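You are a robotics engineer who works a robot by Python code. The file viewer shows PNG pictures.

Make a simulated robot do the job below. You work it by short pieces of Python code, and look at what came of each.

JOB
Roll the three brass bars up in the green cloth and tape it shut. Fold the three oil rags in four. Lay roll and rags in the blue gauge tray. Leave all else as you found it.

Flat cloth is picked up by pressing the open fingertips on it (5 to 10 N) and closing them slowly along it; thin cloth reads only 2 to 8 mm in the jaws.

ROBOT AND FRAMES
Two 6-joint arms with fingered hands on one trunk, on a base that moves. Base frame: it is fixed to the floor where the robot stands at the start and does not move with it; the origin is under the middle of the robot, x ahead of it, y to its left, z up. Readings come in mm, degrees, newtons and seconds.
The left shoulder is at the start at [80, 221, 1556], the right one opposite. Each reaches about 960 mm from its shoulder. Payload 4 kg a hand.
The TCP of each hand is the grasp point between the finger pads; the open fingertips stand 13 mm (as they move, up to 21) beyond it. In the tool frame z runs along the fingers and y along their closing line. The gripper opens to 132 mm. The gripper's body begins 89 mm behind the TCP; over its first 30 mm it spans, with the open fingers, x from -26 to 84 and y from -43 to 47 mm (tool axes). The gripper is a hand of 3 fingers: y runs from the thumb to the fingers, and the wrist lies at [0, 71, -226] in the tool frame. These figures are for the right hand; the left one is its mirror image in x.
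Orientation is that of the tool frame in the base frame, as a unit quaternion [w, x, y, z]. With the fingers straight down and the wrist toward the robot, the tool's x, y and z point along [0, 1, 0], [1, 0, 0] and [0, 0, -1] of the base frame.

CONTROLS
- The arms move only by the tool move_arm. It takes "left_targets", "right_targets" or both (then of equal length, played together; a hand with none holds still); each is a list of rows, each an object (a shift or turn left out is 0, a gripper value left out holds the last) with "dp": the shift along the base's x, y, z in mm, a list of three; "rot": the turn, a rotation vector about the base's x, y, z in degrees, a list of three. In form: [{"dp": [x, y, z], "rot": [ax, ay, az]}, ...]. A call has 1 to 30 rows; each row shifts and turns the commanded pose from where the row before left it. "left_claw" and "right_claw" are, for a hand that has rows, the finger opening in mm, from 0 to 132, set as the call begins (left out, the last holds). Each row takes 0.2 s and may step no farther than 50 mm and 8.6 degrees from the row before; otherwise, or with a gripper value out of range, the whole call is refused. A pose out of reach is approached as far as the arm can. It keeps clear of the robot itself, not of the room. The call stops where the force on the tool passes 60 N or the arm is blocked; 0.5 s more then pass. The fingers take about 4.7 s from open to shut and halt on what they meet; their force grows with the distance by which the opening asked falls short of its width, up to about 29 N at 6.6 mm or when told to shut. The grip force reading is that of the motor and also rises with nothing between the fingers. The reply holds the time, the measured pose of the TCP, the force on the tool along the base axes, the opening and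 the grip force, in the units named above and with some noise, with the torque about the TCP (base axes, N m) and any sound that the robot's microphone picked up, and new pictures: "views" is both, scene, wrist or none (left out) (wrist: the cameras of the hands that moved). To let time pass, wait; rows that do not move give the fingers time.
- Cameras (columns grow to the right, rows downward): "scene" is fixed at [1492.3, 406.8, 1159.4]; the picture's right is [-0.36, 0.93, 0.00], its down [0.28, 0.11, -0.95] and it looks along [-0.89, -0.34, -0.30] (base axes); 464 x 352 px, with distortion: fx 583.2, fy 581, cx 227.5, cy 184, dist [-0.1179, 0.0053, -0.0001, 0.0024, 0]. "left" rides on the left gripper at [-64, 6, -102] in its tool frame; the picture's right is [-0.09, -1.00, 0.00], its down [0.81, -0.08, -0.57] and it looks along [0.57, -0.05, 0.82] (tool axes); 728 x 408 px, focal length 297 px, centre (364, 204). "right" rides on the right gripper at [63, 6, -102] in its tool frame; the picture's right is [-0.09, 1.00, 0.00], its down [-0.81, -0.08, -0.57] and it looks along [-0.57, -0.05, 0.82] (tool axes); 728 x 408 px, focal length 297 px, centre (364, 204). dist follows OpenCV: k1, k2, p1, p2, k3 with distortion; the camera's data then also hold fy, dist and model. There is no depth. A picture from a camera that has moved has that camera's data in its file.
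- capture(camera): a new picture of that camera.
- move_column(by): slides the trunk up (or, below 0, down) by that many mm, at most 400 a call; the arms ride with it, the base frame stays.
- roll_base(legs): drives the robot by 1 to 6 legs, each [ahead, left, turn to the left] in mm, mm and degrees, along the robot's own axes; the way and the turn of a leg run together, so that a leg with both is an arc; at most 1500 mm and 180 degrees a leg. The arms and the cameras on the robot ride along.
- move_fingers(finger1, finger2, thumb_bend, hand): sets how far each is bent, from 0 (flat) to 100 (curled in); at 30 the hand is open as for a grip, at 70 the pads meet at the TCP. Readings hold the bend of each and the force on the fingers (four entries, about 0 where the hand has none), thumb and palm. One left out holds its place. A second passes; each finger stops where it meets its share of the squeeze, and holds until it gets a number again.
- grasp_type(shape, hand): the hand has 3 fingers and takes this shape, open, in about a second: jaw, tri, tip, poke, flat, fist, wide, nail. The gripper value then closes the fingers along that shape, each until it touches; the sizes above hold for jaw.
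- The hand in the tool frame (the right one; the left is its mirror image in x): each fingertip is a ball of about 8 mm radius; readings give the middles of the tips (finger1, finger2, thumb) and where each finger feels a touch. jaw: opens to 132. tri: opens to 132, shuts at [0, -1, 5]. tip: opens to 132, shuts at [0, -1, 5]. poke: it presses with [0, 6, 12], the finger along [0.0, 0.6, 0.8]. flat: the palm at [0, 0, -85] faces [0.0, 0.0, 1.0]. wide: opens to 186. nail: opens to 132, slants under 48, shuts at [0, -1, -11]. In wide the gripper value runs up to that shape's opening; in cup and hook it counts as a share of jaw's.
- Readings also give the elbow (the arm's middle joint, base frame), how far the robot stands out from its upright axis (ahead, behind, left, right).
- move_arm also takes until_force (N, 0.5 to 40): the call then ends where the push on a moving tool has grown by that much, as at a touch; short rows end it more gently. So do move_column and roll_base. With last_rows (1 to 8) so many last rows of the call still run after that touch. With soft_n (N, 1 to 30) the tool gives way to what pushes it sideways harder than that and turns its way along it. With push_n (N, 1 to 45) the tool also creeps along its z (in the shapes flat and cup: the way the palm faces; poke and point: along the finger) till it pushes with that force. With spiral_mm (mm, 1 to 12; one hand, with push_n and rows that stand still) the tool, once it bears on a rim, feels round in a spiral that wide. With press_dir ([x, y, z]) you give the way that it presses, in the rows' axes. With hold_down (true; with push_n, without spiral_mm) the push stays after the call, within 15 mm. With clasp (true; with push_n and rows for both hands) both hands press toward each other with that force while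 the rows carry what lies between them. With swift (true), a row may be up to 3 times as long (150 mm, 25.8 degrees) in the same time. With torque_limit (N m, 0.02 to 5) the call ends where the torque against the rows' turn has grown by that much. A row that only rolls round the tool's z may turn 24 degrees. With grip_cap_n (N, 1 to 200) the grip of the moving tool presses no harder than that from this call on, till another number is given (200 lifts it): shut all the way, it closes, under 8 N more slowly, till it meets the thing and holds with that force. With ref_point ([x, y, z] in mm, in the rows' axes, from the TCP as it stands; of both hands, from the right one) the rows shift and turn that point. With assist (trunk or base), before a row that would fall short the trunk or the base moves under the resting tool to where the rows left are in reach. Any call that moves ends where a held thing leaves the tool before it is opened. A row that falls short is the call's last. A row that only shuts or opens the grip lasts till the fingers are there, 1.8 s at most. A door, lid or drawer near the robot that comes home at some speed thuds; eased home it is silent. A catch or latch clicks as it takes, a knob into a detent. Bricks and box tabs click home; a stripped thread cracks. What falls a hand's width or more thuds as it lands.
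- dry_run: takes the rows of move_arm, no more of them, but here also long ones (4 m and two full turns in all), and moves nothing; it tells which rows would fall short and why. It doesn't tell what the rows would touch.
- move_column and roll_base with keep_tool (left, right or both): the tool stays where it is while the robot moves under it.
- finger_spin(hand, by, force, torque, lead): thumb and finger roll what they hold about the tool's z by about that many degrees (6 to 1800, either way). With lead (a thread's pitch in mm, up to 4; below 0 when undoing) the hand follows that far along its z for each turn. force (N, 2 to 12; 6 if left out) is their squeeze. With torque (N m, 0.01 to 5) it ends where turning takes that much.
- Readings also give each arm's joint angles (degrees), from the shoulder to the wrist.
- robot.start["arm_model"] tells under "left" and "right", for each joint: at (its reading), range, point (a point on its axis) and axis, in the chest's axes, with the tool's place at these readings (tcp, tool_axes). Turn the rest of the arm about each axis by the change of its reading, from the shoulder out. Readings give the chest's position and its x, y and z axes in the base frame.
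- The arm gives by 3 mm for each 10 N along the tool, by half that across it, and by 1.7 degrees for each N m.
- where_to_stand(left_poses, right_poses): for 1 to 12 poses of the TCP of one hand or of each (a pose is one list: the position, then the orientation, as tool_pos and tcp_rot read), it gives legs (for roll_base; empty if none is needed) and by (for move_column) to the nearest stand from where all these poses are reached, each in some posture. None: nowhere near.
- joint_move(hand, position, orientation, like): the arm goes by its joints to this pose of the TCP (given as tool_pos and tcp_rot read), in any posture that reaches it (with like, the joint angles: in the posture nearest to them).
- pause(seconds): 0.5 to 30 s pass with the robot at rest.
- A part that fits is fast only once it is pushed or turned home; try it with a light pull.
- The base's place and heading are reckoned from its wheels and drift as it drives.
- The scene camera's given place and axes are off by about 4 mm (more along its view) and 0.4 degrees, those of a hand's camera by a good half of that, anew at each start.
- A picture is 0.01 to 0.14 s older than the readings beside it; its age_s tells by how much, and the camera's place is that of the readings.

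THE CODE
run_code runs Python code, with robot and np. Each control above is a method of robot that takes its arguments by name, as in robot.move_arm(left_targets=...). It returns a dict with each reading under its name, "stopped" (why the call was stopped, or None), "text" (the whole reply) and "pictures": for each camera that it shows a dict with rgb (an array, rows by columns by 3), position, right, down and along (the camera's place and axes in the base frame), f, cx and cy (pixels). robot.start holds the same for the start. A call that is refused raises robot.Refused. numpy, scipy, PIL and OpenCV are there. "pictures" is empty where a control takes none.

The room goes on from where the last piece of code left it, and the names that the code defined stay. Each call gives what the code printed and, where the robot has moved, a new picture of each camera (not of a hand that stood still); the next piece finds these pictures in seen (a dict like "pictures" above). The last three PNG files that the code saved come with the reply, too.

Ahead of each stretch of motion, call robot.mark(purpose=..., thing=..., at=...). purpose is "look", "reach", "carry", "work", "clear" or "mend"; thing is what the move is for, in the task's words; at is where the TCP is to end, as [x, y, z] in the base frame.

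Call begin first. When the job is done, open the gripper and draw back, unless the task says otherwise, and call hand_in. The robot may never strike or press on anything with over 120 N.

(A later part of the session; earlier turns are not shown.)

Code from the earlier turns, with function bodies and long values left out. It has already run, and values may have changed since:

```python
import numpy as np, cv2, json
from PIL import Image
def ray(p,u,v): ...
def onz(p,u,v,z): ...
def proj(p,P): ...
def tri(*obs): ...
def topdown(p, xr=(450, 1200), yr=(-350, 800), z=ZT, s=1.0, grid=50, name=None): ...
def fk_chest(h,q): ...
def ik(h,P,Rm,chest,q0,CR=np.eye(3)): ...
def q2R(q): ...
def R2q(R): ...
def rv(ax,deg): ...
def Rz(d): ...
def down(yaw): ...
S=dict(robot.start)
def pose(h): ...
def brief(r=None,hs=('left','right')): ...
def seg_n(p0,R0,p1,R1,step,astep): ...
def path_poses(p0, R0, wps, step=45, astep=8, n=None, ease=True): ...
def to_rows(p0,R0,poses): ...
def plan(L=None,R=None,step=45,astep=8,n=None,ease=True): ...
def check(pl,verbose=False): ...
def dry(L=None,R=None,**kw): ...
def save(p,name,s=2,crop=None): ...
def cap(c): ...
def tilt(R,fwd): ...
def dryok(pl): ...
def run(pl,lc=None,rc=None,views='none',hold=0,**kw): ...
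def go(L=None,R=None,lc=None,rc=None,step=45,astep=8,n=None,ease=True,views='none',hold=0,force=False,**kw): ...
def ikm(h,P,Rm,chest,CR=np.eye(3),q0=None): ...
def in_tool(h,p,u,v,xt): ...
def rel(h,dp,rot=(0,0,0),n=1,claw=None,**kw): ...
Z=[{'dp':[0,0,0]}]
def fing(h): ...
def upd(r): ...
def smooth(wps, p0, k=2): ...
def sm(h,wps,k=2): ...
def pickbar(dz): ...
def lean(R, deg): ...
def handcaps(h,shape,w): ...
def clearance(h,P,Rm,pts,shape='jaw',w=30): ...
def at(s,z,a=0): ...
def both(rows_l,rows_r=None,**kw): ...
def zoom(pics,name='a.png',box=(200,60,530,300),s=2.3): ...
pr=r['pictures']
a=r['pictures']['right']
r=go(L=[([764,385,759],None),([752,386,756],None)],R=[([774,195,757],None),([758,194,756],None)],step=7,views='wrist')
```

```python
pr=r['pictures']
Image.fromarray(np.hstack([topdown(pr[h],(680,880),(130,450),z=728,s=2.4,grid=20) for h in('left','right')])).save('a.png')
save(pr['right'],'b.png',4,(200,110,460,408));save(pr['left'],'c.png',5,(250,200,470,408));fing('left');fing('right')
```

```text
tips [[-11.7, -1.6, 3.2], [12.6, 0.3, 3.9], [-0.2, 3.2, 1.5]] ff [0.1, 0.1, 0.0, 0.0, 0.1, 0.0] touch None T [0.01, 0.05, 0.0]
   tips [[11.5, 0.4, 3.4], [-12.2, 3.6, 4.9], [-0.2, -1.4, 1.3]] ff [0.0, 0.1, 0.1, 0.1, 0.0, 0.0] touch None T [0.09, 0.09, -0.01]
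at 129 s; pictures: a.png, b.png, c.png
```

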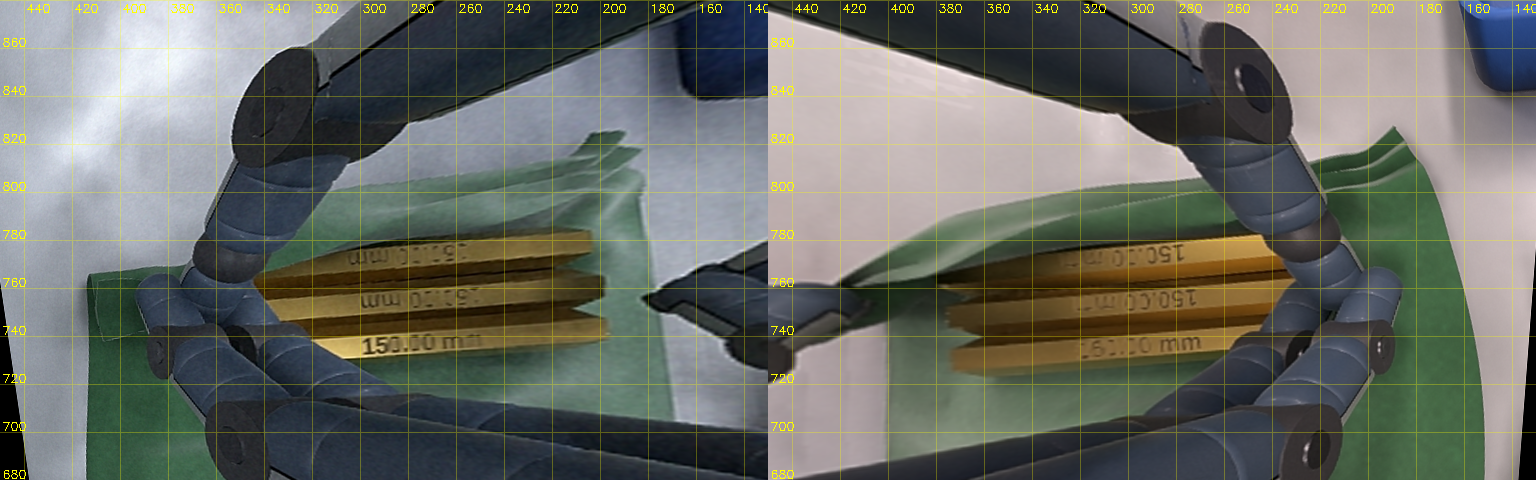

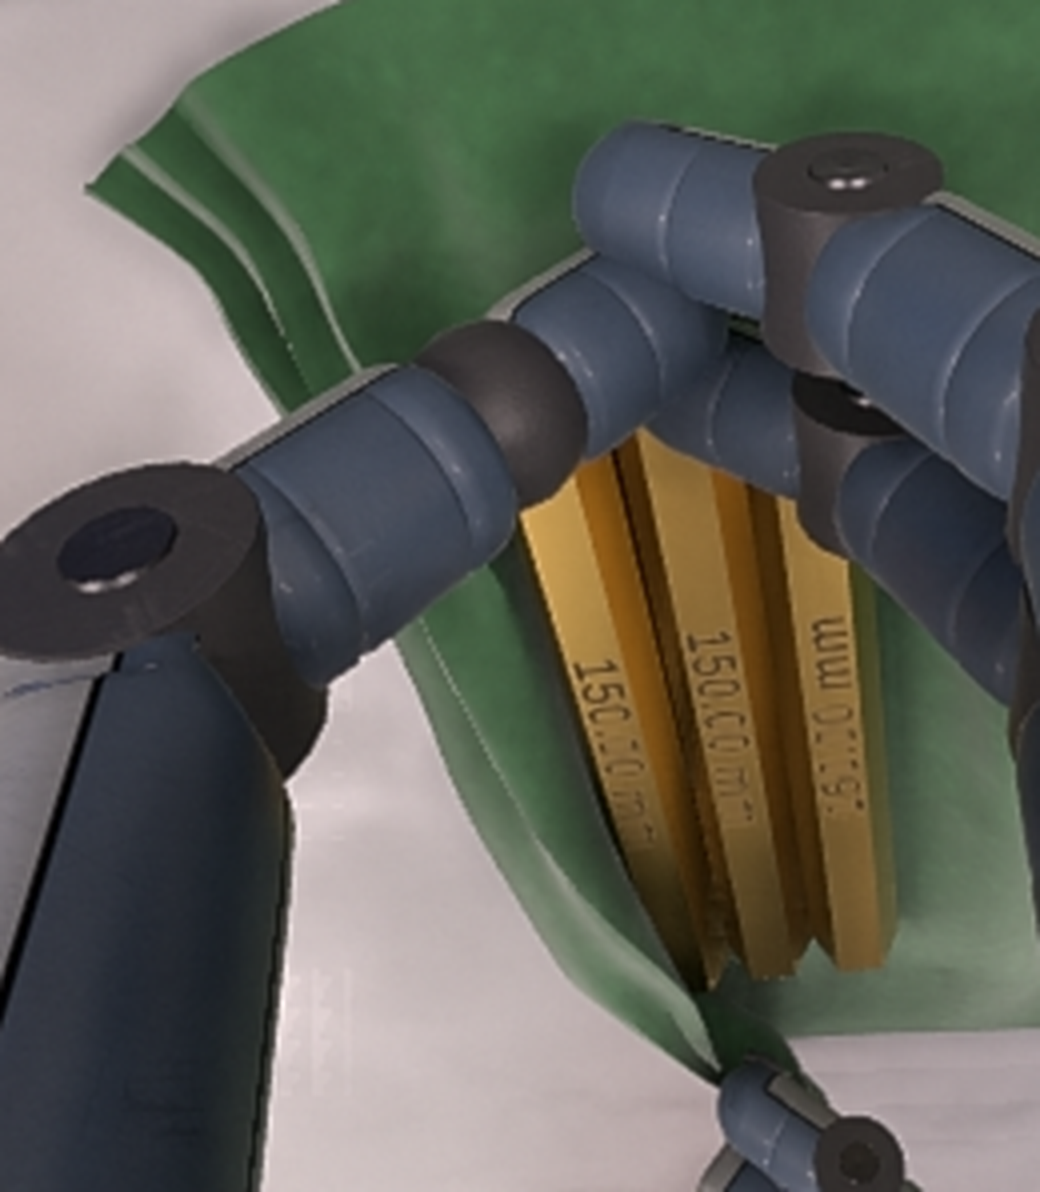

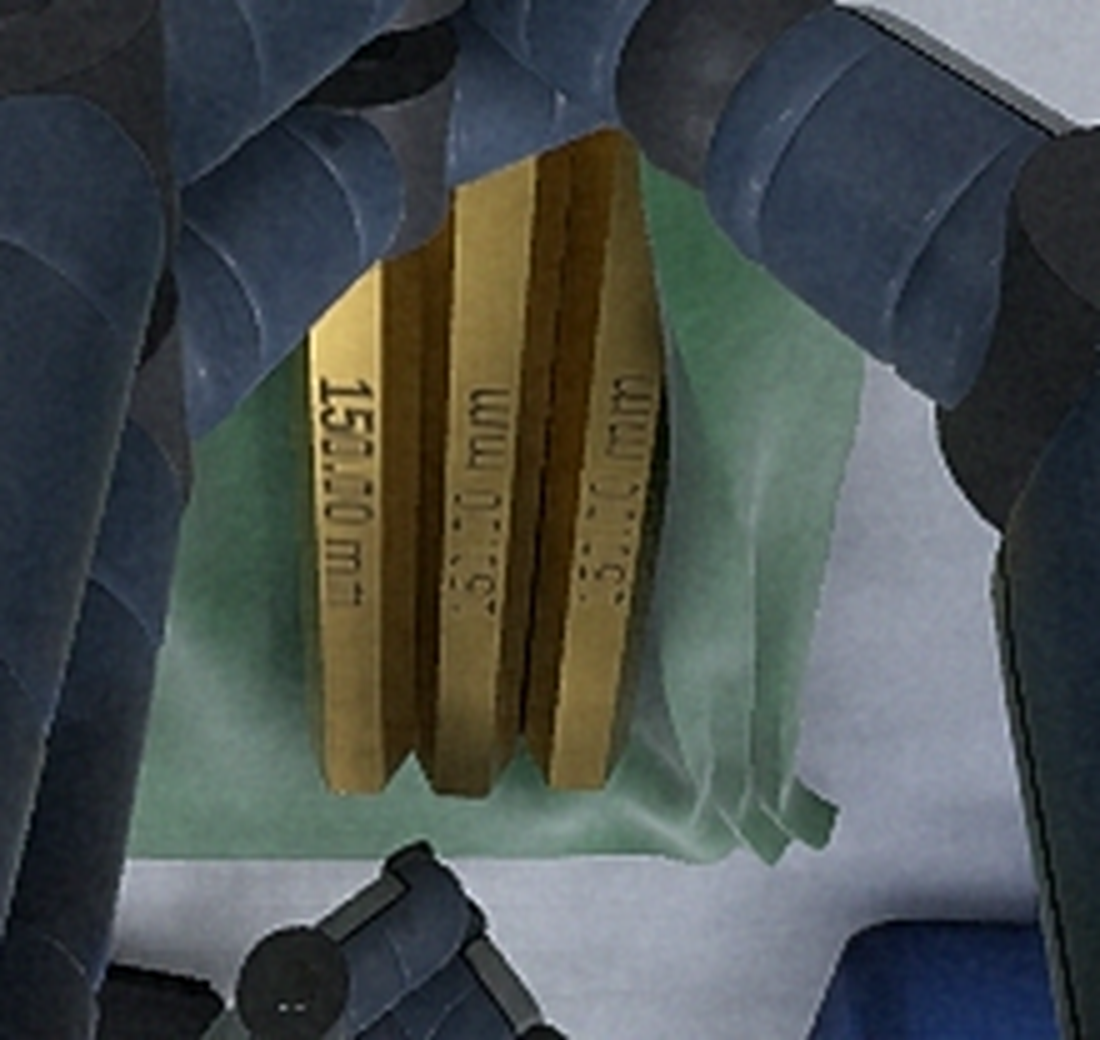

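```python
robot.mark(purpose='mend',thing='far edge of the green cloth',at=[800,262,737])
r=upd(robot.move_fingers(finger1=12,finger2=12,thumb_bend=62,hand='right'));brief(r,['right']);fing('right')
```

```text
t 130.0 stopped: None base [180.8, 265.9, 0.2] chest [184.7, 266.1, 1386.7]
  right [758.4 194.3 755.7] z [-0.0, -0.01, -1.0] y [-1.0, -0.02, 0.0] F [0.7, -0.7, 0.1] w 88.0 g 0.1 q [-19, 11, 0, 78, -15, -52, -156]
   tips [[11.7, 80.7, 2.5], [-12.3, 80.5, 2.4], [0.0, -23.1, 3.6]] ff [0.0, 0.0, 0.1, 0.0, 0.0, 0.0] touch None T [0.12, 0.12, 0.0]
at 130 s; pictures: scene, right
```

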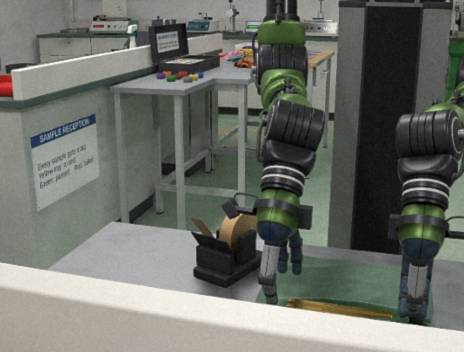

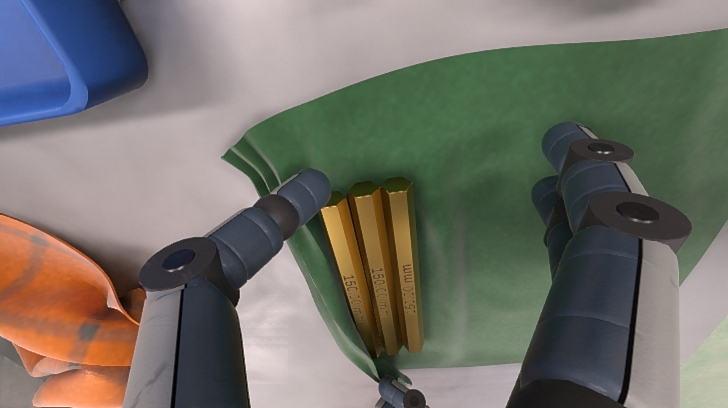

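```python
Rs=lean(down(182),-5)
def thumb_at(h,T,R): return (np.array(T,float)-R@np.array(S[h+'_fingertips'][2]),R)
w=[thumb_at('right',T,Rs) for T in[(800,194,758),(828,205,756),(827,245,752),(824,260,745),(821,260,733),(803,260,733)]]
r=go(R=w,step=16,views='wrist');brief(r);fing('right')
zoom([cap('left'),r['pictures']['right']],box=(150,40,580,408),s=1.8)
```

```text
t 132.5 stopped: None base [180.8, 265.9, 0.2] chest [184.8, 266.3, 1386.7]
  left [751.7 386.  756. ] z [0.0, -0.0, -1.0] y [-1.0, -0.05, 0.0] F [0.4, -0.3, 0.0] w 0.0 g 29.2 q [-14, 8, 0, 82, -14, -52, -158]
  right [780.6 258.8 738.4] z [-0.08, -0.0, -1.0] y [-1.0, -0.03, 0.08] F [0.0, 0.0, 0.4] w 101.3 g 0.0 q [-25, 22, 0, 60, -17, -50, -150]
   tips [[11.7, 93.0, -3.5], [-12.4, 91.4, -4.2], [0.0, -23.1, 3.6]] ff [0.1, 0.0, 0.1, 0.0, 0.1, 0.0] touch None T [-0.01, 0.01, 0.0]
at 133 s; pictures: scene, right, a.png
```

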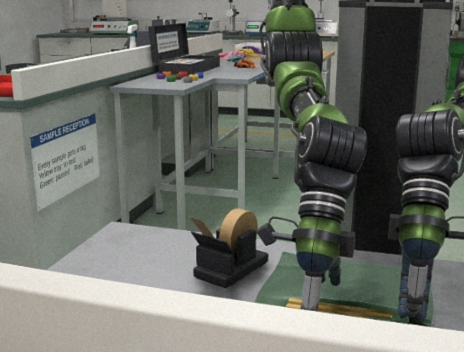

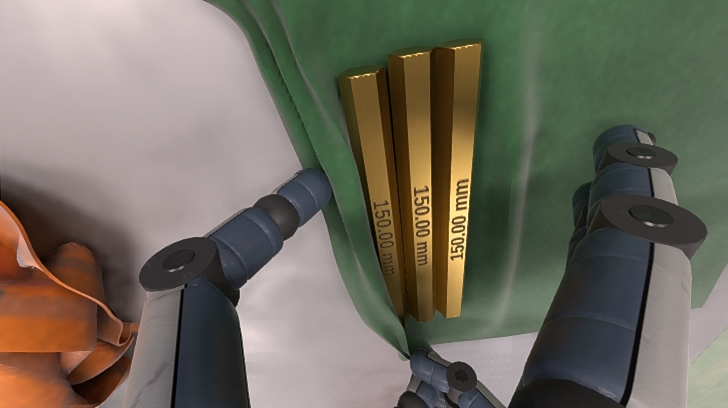

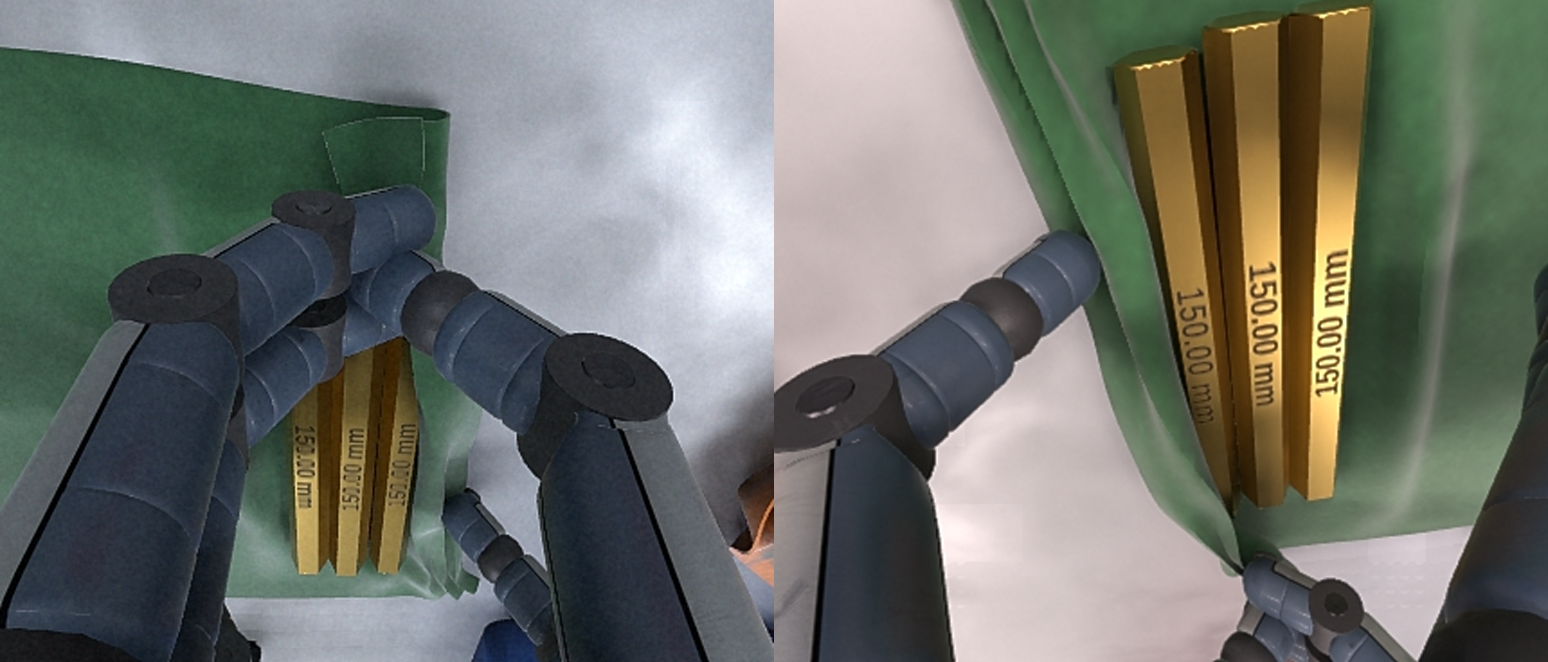

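```python
robot.mark(purpose='work',thing='green cloth',at=[725,260,757])
w=[thumb_at('right',T,Rs) for T in[(795,260,736),(789,260,745),(781,260,752),(770,260,753),(748,260,752)]]
r=go(R=w,step=8,views='wrist');brief(r);fing('right')
zoom([cap('left'),r['pictures']['right']],box=(150,0,580,408),s=1.8)
```

```text
t 134.9 stopped: None base [180.8, 265.9, 0.2] chest [184.8, 266.4, 1386.7]
  left [752.  386.1 755.8] z [0.0, -0.0, -1.0] y [-1.0, -0.05, 0.0] F [0.4, -0.2, -0.3] w 0.0 g 29.1 q [-14, 8, 0, 82, -14, -52, -158]
  right [724.9 260.  757.5] z [-0.08, -0.0, -1.0] y [-1.0, -0.03, 0.08] F [0.1, 0.4, 0.8] w 101.3 g 0.0 q [-28, 13, 0, 77, -17, -58, -150]
   tips [[11.7, 93.0, -3.5], [-12.4, 91.4, -4.2], [0.0, -23.1, 3.6]] ff [0.1, 0.0, 0.0, 0.0, 0.0, 0.0] touch None T [-0.06, 0.04, -0.03]
at 135 s; pictures: scene, right, a.png
```

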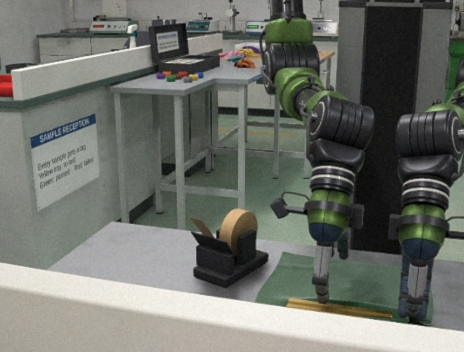

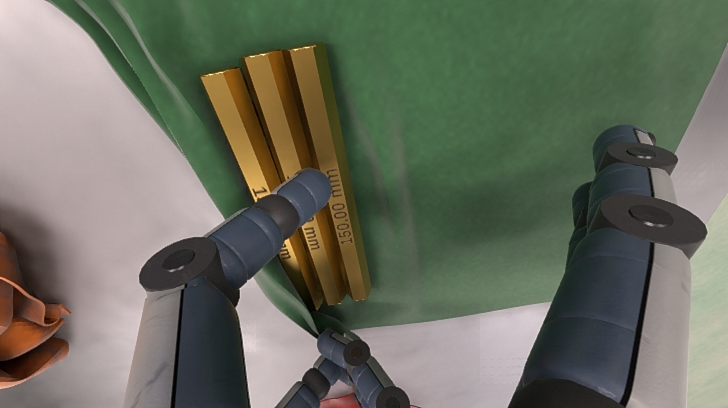

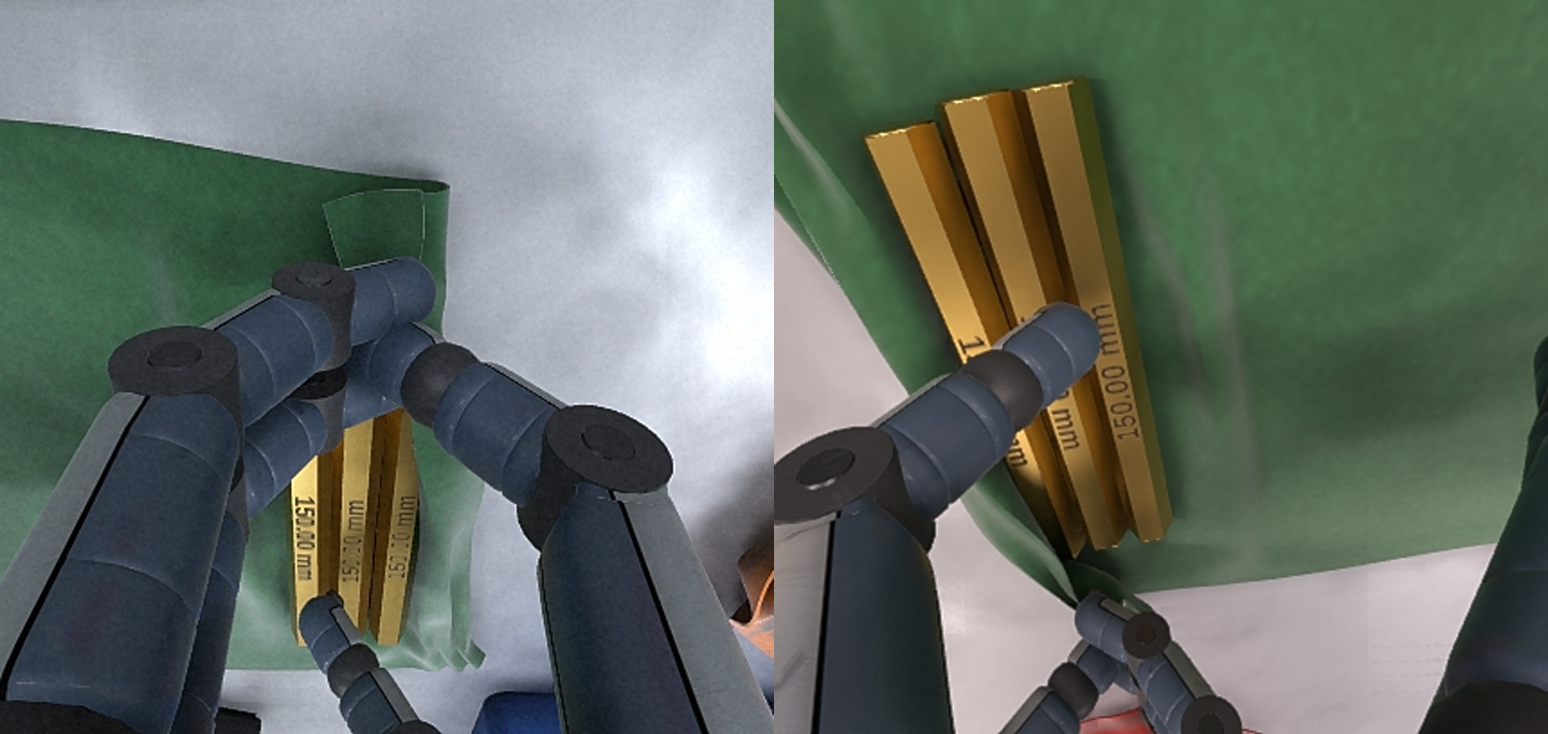

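```python
robot.mark(purpose='mend',thing='far right corner of the green cloth',at=[822,195,736])
r=go(R=sm('right',[([735,245,775],Rs),([790,205,780],down(182))]),step=25)
r=upd(robot.grasp_type(shape='tip',hand='right'));fing('right')
r=go(R=[([820,195,762],down(182))],rc=20,n=18,views='wrist');brief(r);fing('right')
save(r['pictures']['right'],'a.png',4,(200,40,540,300))
topdown(r['pictures']['right'],(740,880),(140,300),z=728,s=5,grid=20,name='b.png');
```

```text
tips [[12.0, 74.3, 5.4], [-11.9, 75.0, 4.8], [0.7, -72.1, 4.4]] ff [0.1, 0.1, 0.1, 0.0, 0.0, 0.1] touch None T [-0.02, -0.12, 0.0]
t 141.9 stopped: None base [180.8, 265.9, 0.2] chest [185.1, 266.2, 1386.7]
  left [751.9 386.  755.9] z [0.0, -0.0, -1.0] y [-1.0, -0.05, 0.0] F [0.4, -0.3, -0.1] w 0.0 g 29.3 q [-14, 8, 0, 82, -14, -52, -158]
  right [820.  195.2 762.5] z [-0.0, 0.01, -1.0] y [-1.0, -0.03, -0.0] F [-0.2, 0.0, 0.7] w 20.2 g 0.1 q [-17, 21, 0, 66, -13, -48, -160]
   tips [[11.7, 18.1, 4.9], [-11.9, 17.6, 5.3], [-0.2, -18.9, 3.4]] ff [0.1, 0.0, 0.1, 0.0, 0.0, 0.0] touch None T [-0.01, -0.01, 0.0]
at 142 s; pictures: scene, right, a.png, b.png
```

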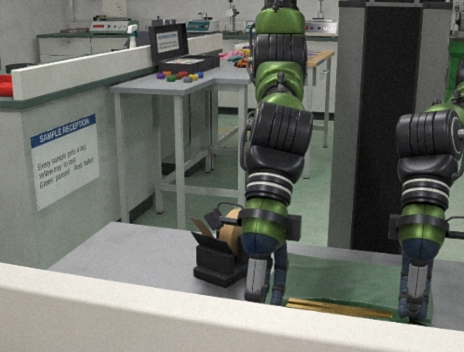

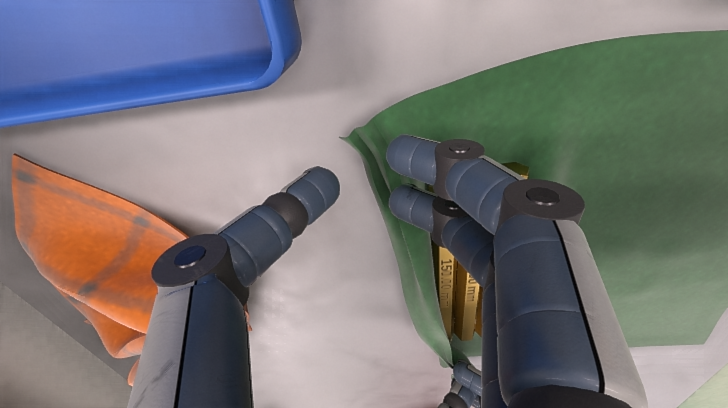

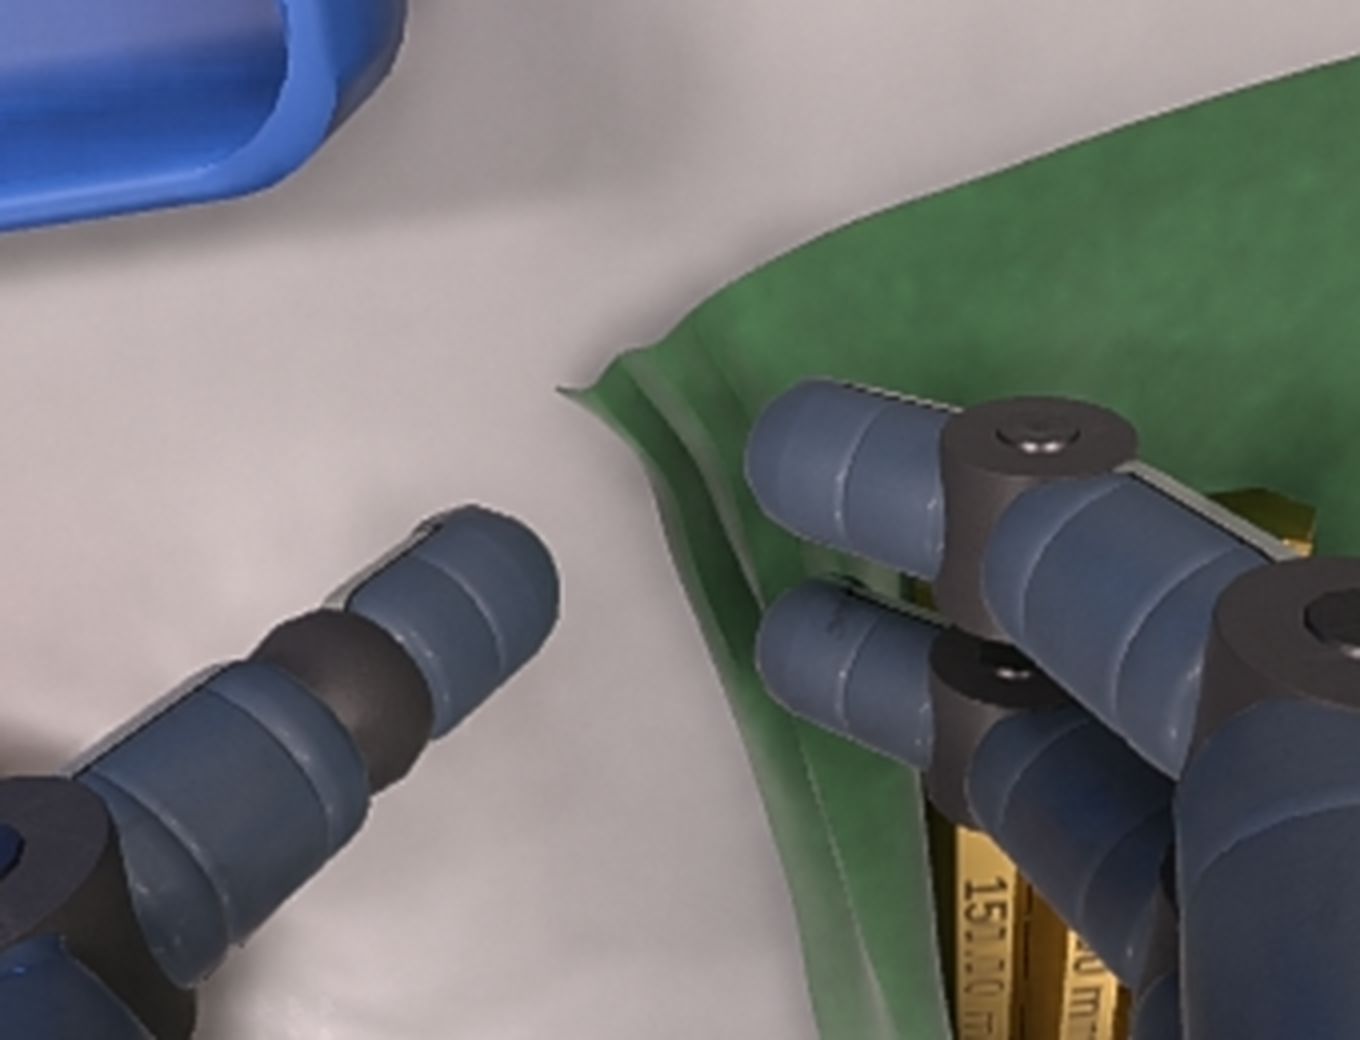

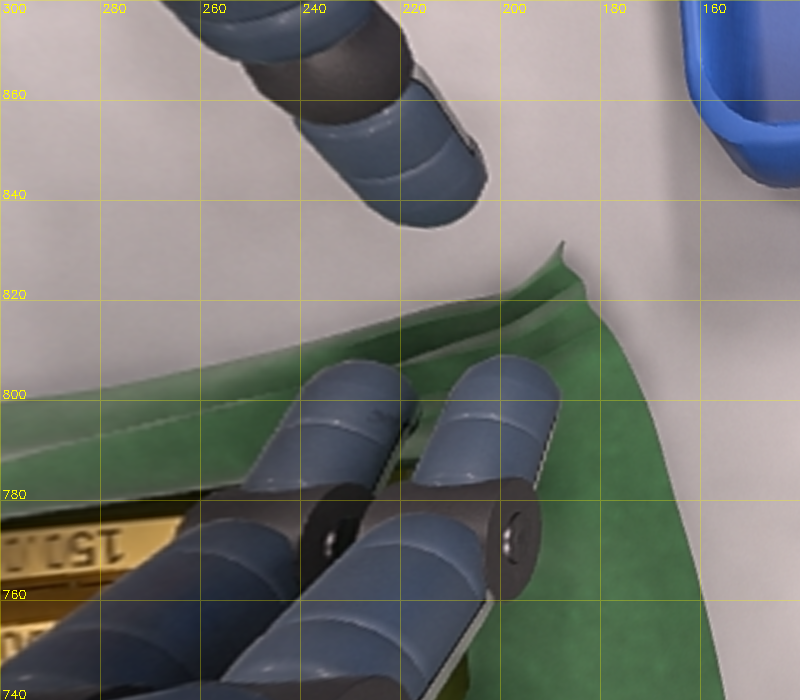

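```python
r=go(R=[([822,203,750],None),([822,203,737.5],None)],step=12)
r=upd(robot.move_arm(right_targets=Z*3,push_n=6));brief(r,['right'])
r=upd(robot.move_arm(right_targets=[{'dp':[-2.5,0,0]}]*4+Z*3,right_claw=0,push_n=6,views='wrist'));brief(r,['right']);fing('right')
a=r['pictures']['right']
robot.mark(purpose='work',thing='green cloth',at=[790,198,756])
r=go(R=[([809,202,744],None),([800,200,753],None),([790,198,756],None)],step=9,views='wrist');brief(r);fing('right')
zoom([a,r['pictures']['right']],box=(150,40,580,408),s=1.8)
save(cap('left'),'b.png',4,(220,100,500,408))
```

```text
t 144.3 stopped: None base [180.8, 265.9, 0.2] chest [184.2, 266.1, 1386.7]
  right [822.8 203.2 734.9] z [0.0, 0.01, -1.0] y [-1.0, -0.03, -0.0] F [-1.1, -0.7, 5.8] w 20.5 g 0.1 q [-18, 23, 0, 57, -15, -42, -157]
t 146.3 stopped: None base [180.8, 265.9, 0.2] chest [184.4, 266.2, 1386.6]
  right [813.7 203.4 734.9] z [0.0, 0.01, -1.0] y [-1.0, -0.03, -0.0] F [0.2, 0.4, 4.6] w 0.0 g 28.6 q [-18, 21, 0, 60, -15, -43, -157]
   tips [[12.5, 1.1, 4.4], [-11.5, 1.8, 4.9], [0.4, -1.1, 2.7]] ff [0.1, 0.0, 0.0, 0.1, 0.0, 0.0] touch None T [0.03, 0.05, -0.01]
t 147.8 stopped: None base [180.8, 265.9, 0.2] chest [184.8, 266.1, 1386.6]
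  left [751.8 385.9 756. ] z [0.0, -0.0, -1.0] y [-1.0, -0.05, 0.0] F [0.4, -0.3, -0.1] w 0.0 g 29.1 q [-14, 8, 0, 82, -14, -52, -158]
  right [788.7 197.8 753.4] z [0.0, 0.0, -1.0] y [-1.0, -0.03, -0.0] F [0.2, 0.3, 0.3] w 0.0 g 28.5 q [-18, 16, 0, 71, -14, -49, -158]
   tips [[11.7, -0.1, 3.4], [-11.2, -1.7, 4.1], [-0.1, 2.0, 0.9]] ff [0.0, 0.0, 0.0, 0.0, 0.0, 0.0] touch None T [-0.03, 0.05, -0.02]
at 148 s; pictures: scene, right, a.png, b.png
```

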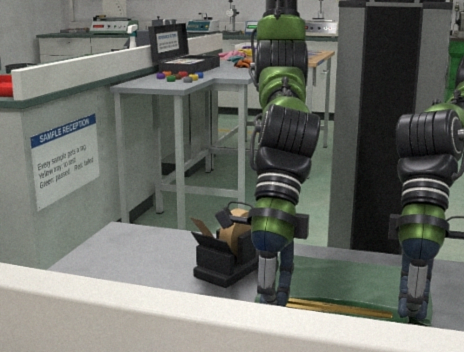

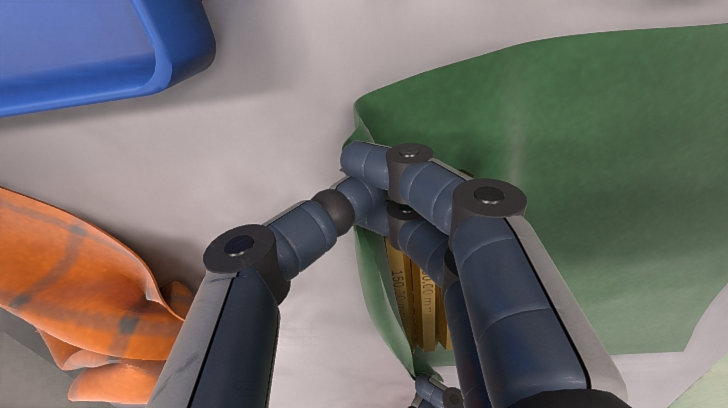

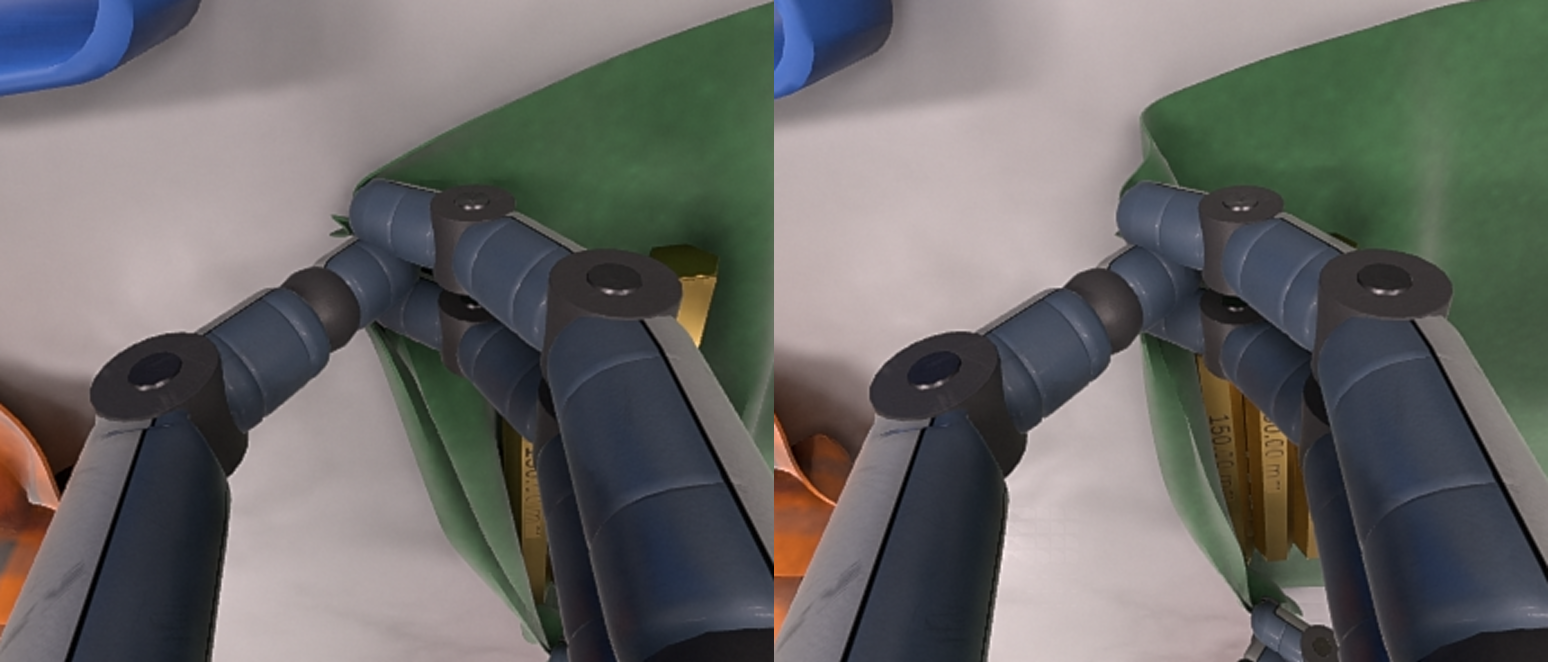

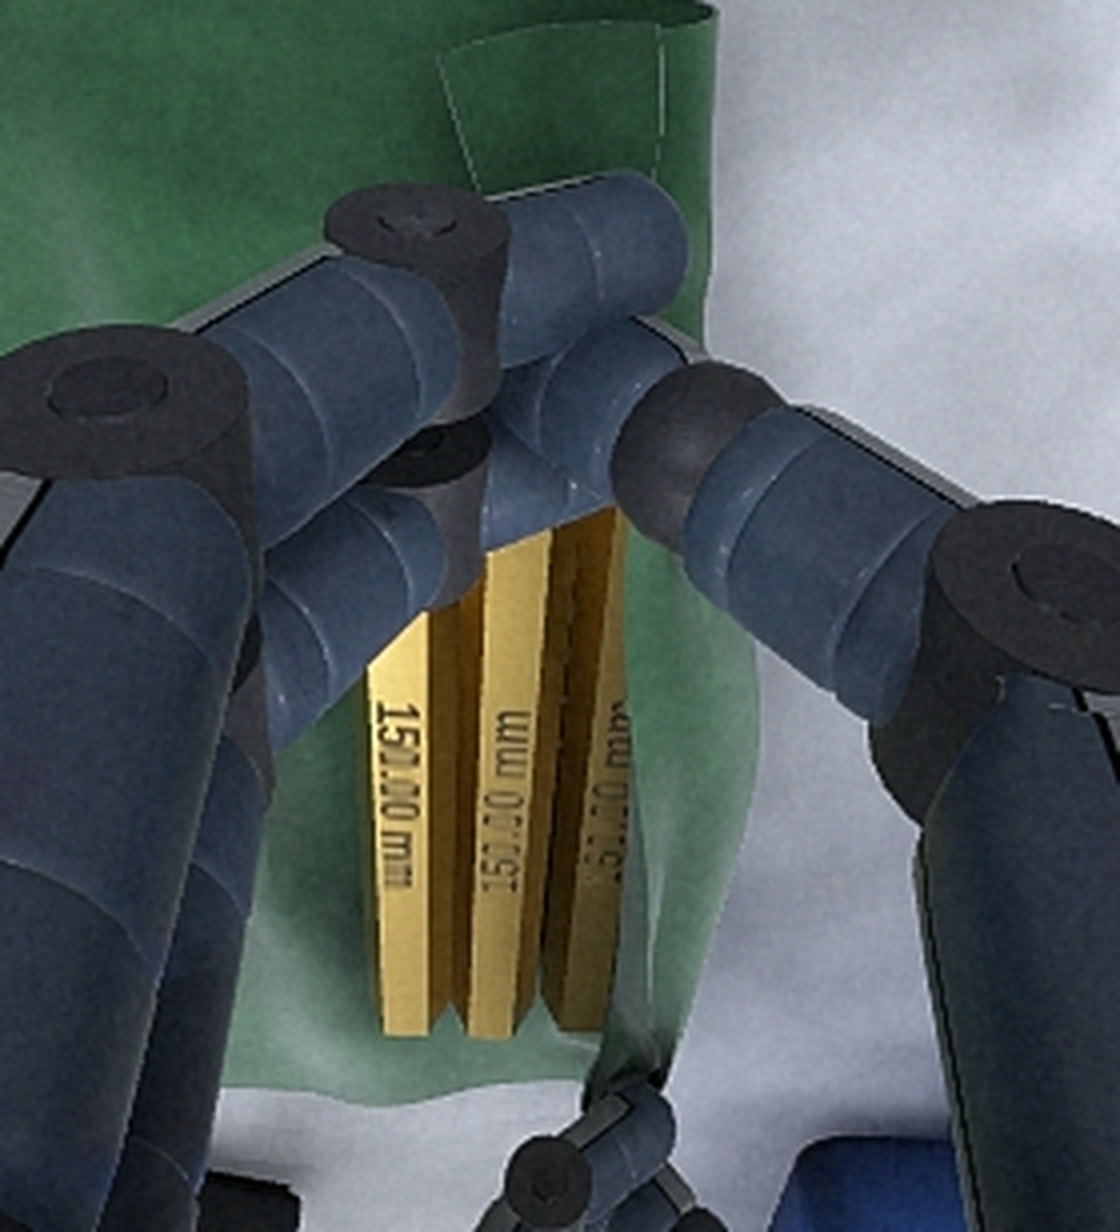

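```python
r=go(R=[([776,201,756],None),([763,203,754],None)],step=7,views='wrist');brief(r);fing('right')
zoom([cap('left'),r['pictures']['right']],box=(150,40,580,408),s=1.8)
```

```text
t 149.2 stopped: None base [180.8, 265.9, 0.2] chest [184.6, 266.1, 1386.6]
  left [751.8 385.9 756. ] z [0.0, -0.0, -1.0] y [-1.0, -0.05, 0.0] F [0.5, -0.1, 0.0] w 0.0 g 28.9 q [-14, 8, 0, 82, -14, -52, -158]
  right [763.1 202.8 753.9] z [0.0, 0.0, -1.0] y [-1.0, -0.03, -0.0] F [0.2, 0.1, 0.2] w 0.0 g 29.4 q [-20, 12, 0, 76, -15, -50, -157]
   tips [[12.6, -0.5, 2.9], [-11.4, -2.1, 3.7], [-0.1, 2.0, 0.9]] ff [0.0, 0.1, 0.1, 0.0, 0.1, 0.0] touch None T [-0.03, 0.02, -0.02]
at 149 s; pictures: scene, right, a.png
```

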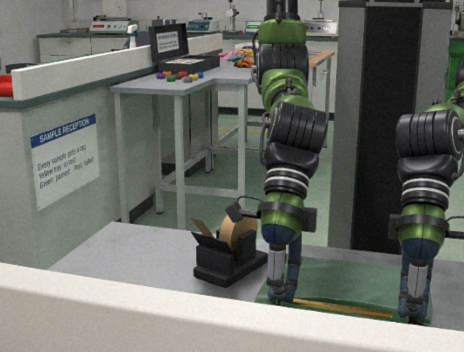

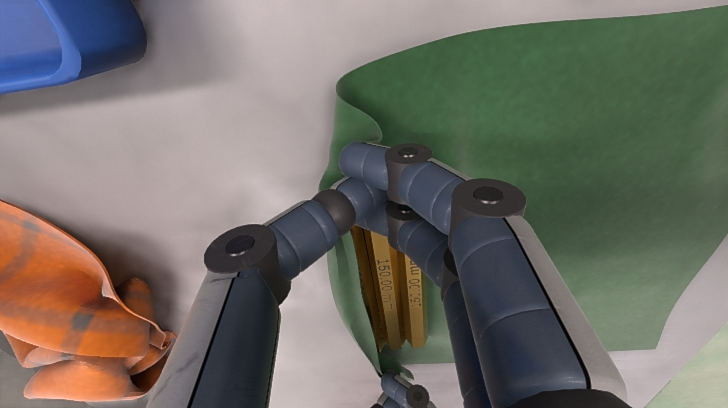

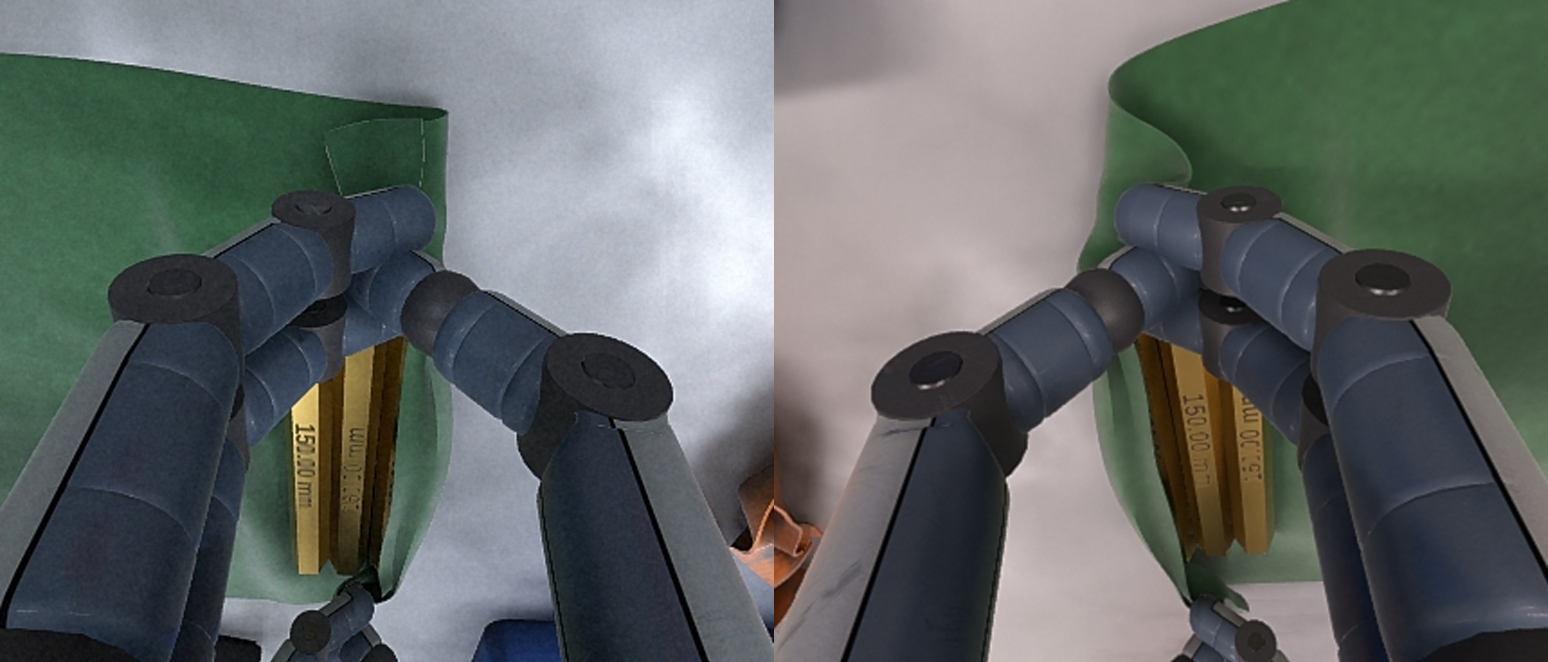

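```python
r=go(L=[([738,383,755],None)],R=[([744,205,755],None)],step=4,views='wrist',hold=2);brief(r)
zoom([r['pictures']['left'],r['pictures']['right']],box=(150,40,580,408),s=1.8)
save(cap('scene'),'b.png',6,(250,240,464,335))
```

```text
>> ['left_mean force: [0.15, 0.2, -0.02]', 'right_mean force: [0.57, -0.29, 0.28]']
t 151.3 stopped: None base [180.8, 265.9, 0.2] chest [184.6, 266.2, 1386.6]
  left [738.  383.3 755.1] z [0.0, -0.0, -1.0] y [-1.0, -0.05, 0.0] F [0.1, 0.1, -0.1] w 0.0 g 2.8 q [-15, 6, 0, 85, -14, -53, -157]
  right [744.4 204.8 755.1] z [0.0, 0.0, -1.0] y [-1.0, -0.03, -0.0] F [0.5, -0.4, 0.1] w 0.0 g 29.4 q [-21, 9, 0, 80, -15, -52, -156]
at 151 s; pictures: scene, right, left, a.png, b.png
```

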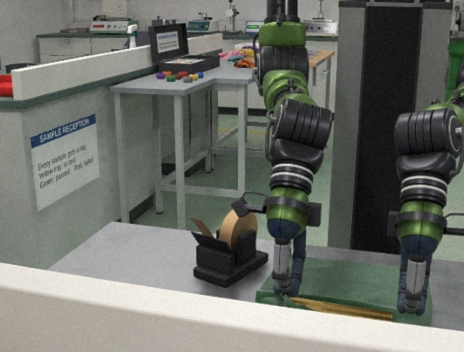

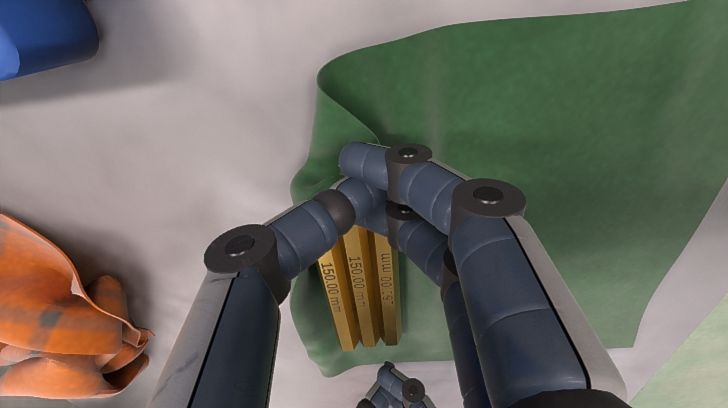

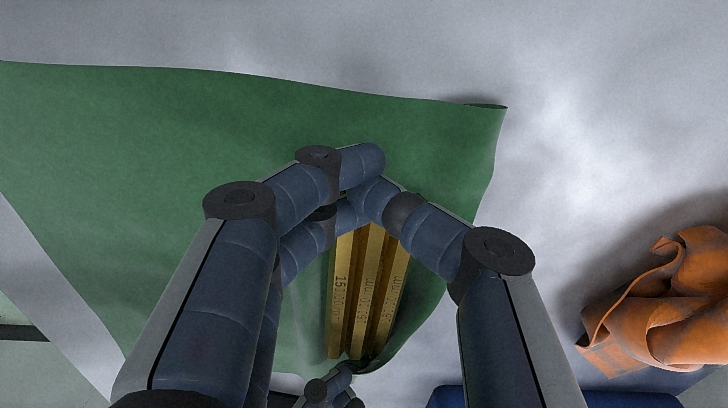

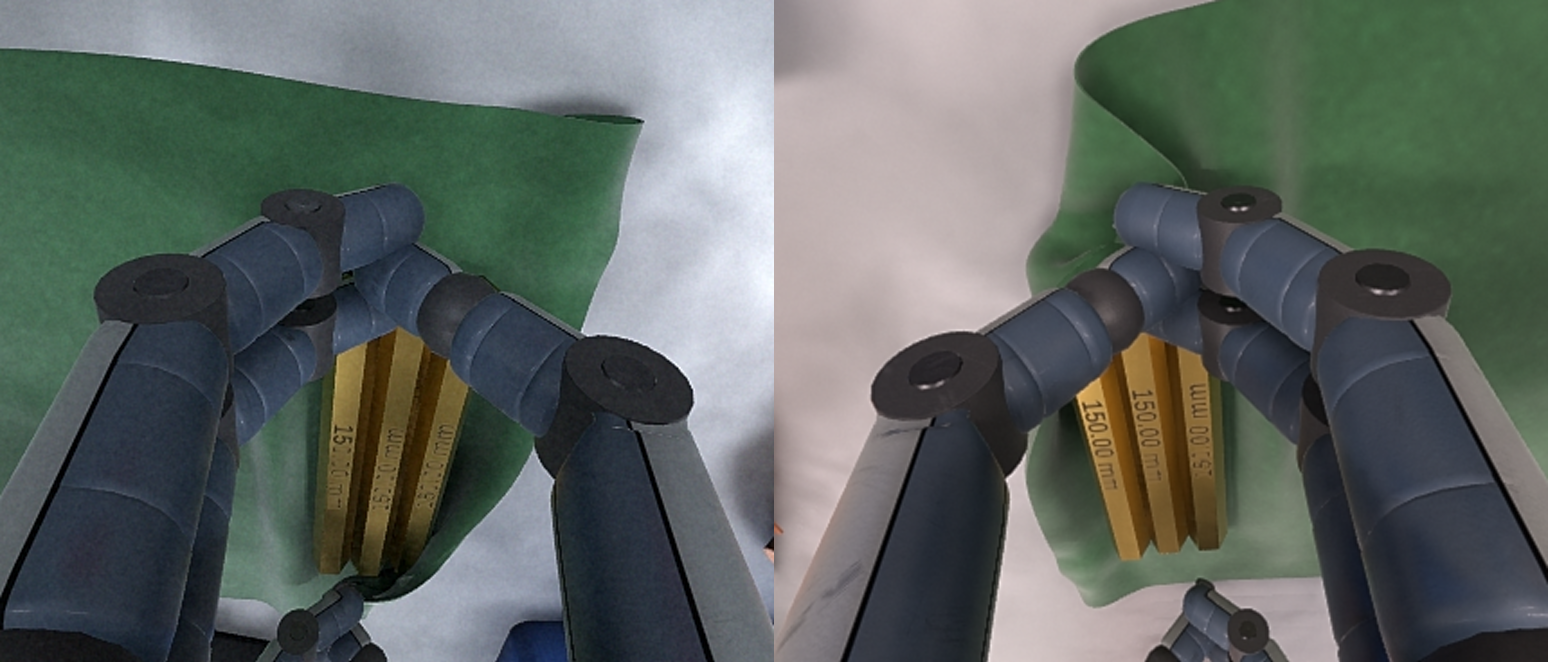

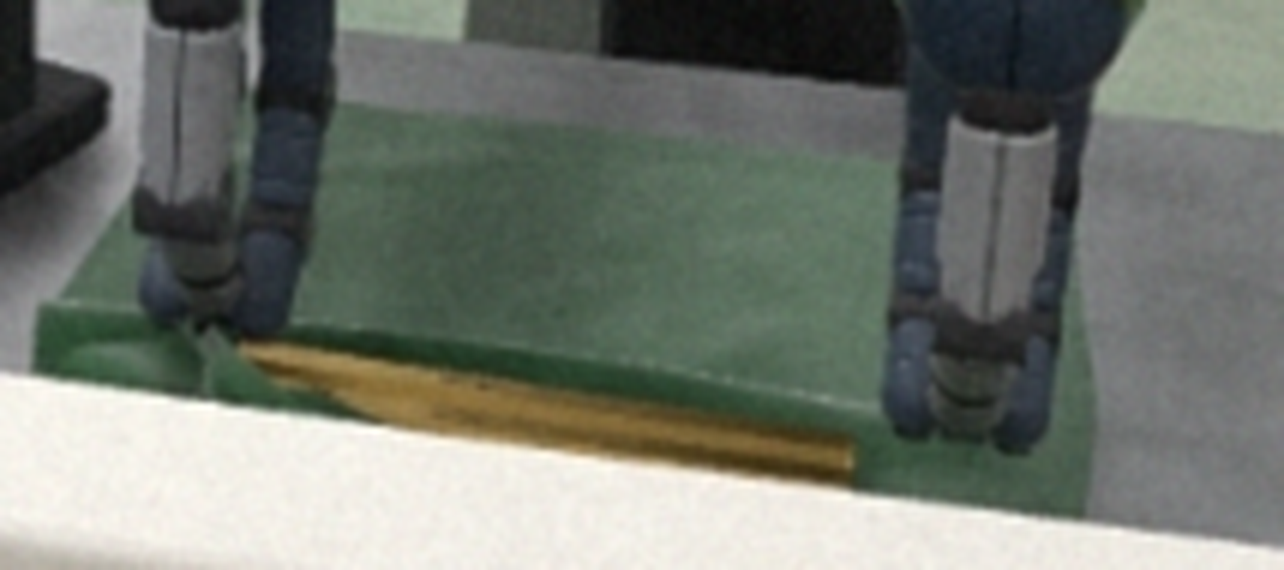

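```python
robot.mark(purpose='mend',thing='green cloth',at=[745,203,790])
r=go(L=[([725,370,775],None),([700,360,790],down(-176))],R=[([762,202,758],None),([762,200,765],None),([745,200,800],None)],lc=0.5,rc=24,step=10,views='wrist');brief(r)
Image.fromarray(np.hstack([topdown(r['pictures'][h],(500,880),(130,450),z=724,s=2.4,grid=20) for h in('left','right')])).save('a.png')
```

```text
t 153.6 stopped: None base [180.8, 265.9, 0.2] chest [184.4, 266.1, 1386.6]
  left [699.6 359.  789.6] z [0.0, 0.0, -1.0] y [-1.0, -0.07, -0.0] F [0.0, 0.4, -0.3] w 0.5 g 0.1 q [-20, 1, 0, 96, -18, -60, -152]
  right [744.3 200.2 799.9] z [0.0, 0.0, -1.0] y [-1.0, -0.03, -0.0] F [0.3, 0.0, 0.1] w 22.7 g 0.0 q [-20, 8, 0, 89, -14, -59, -159]
at 154 s; pictures: scene, right, left, a.png
```

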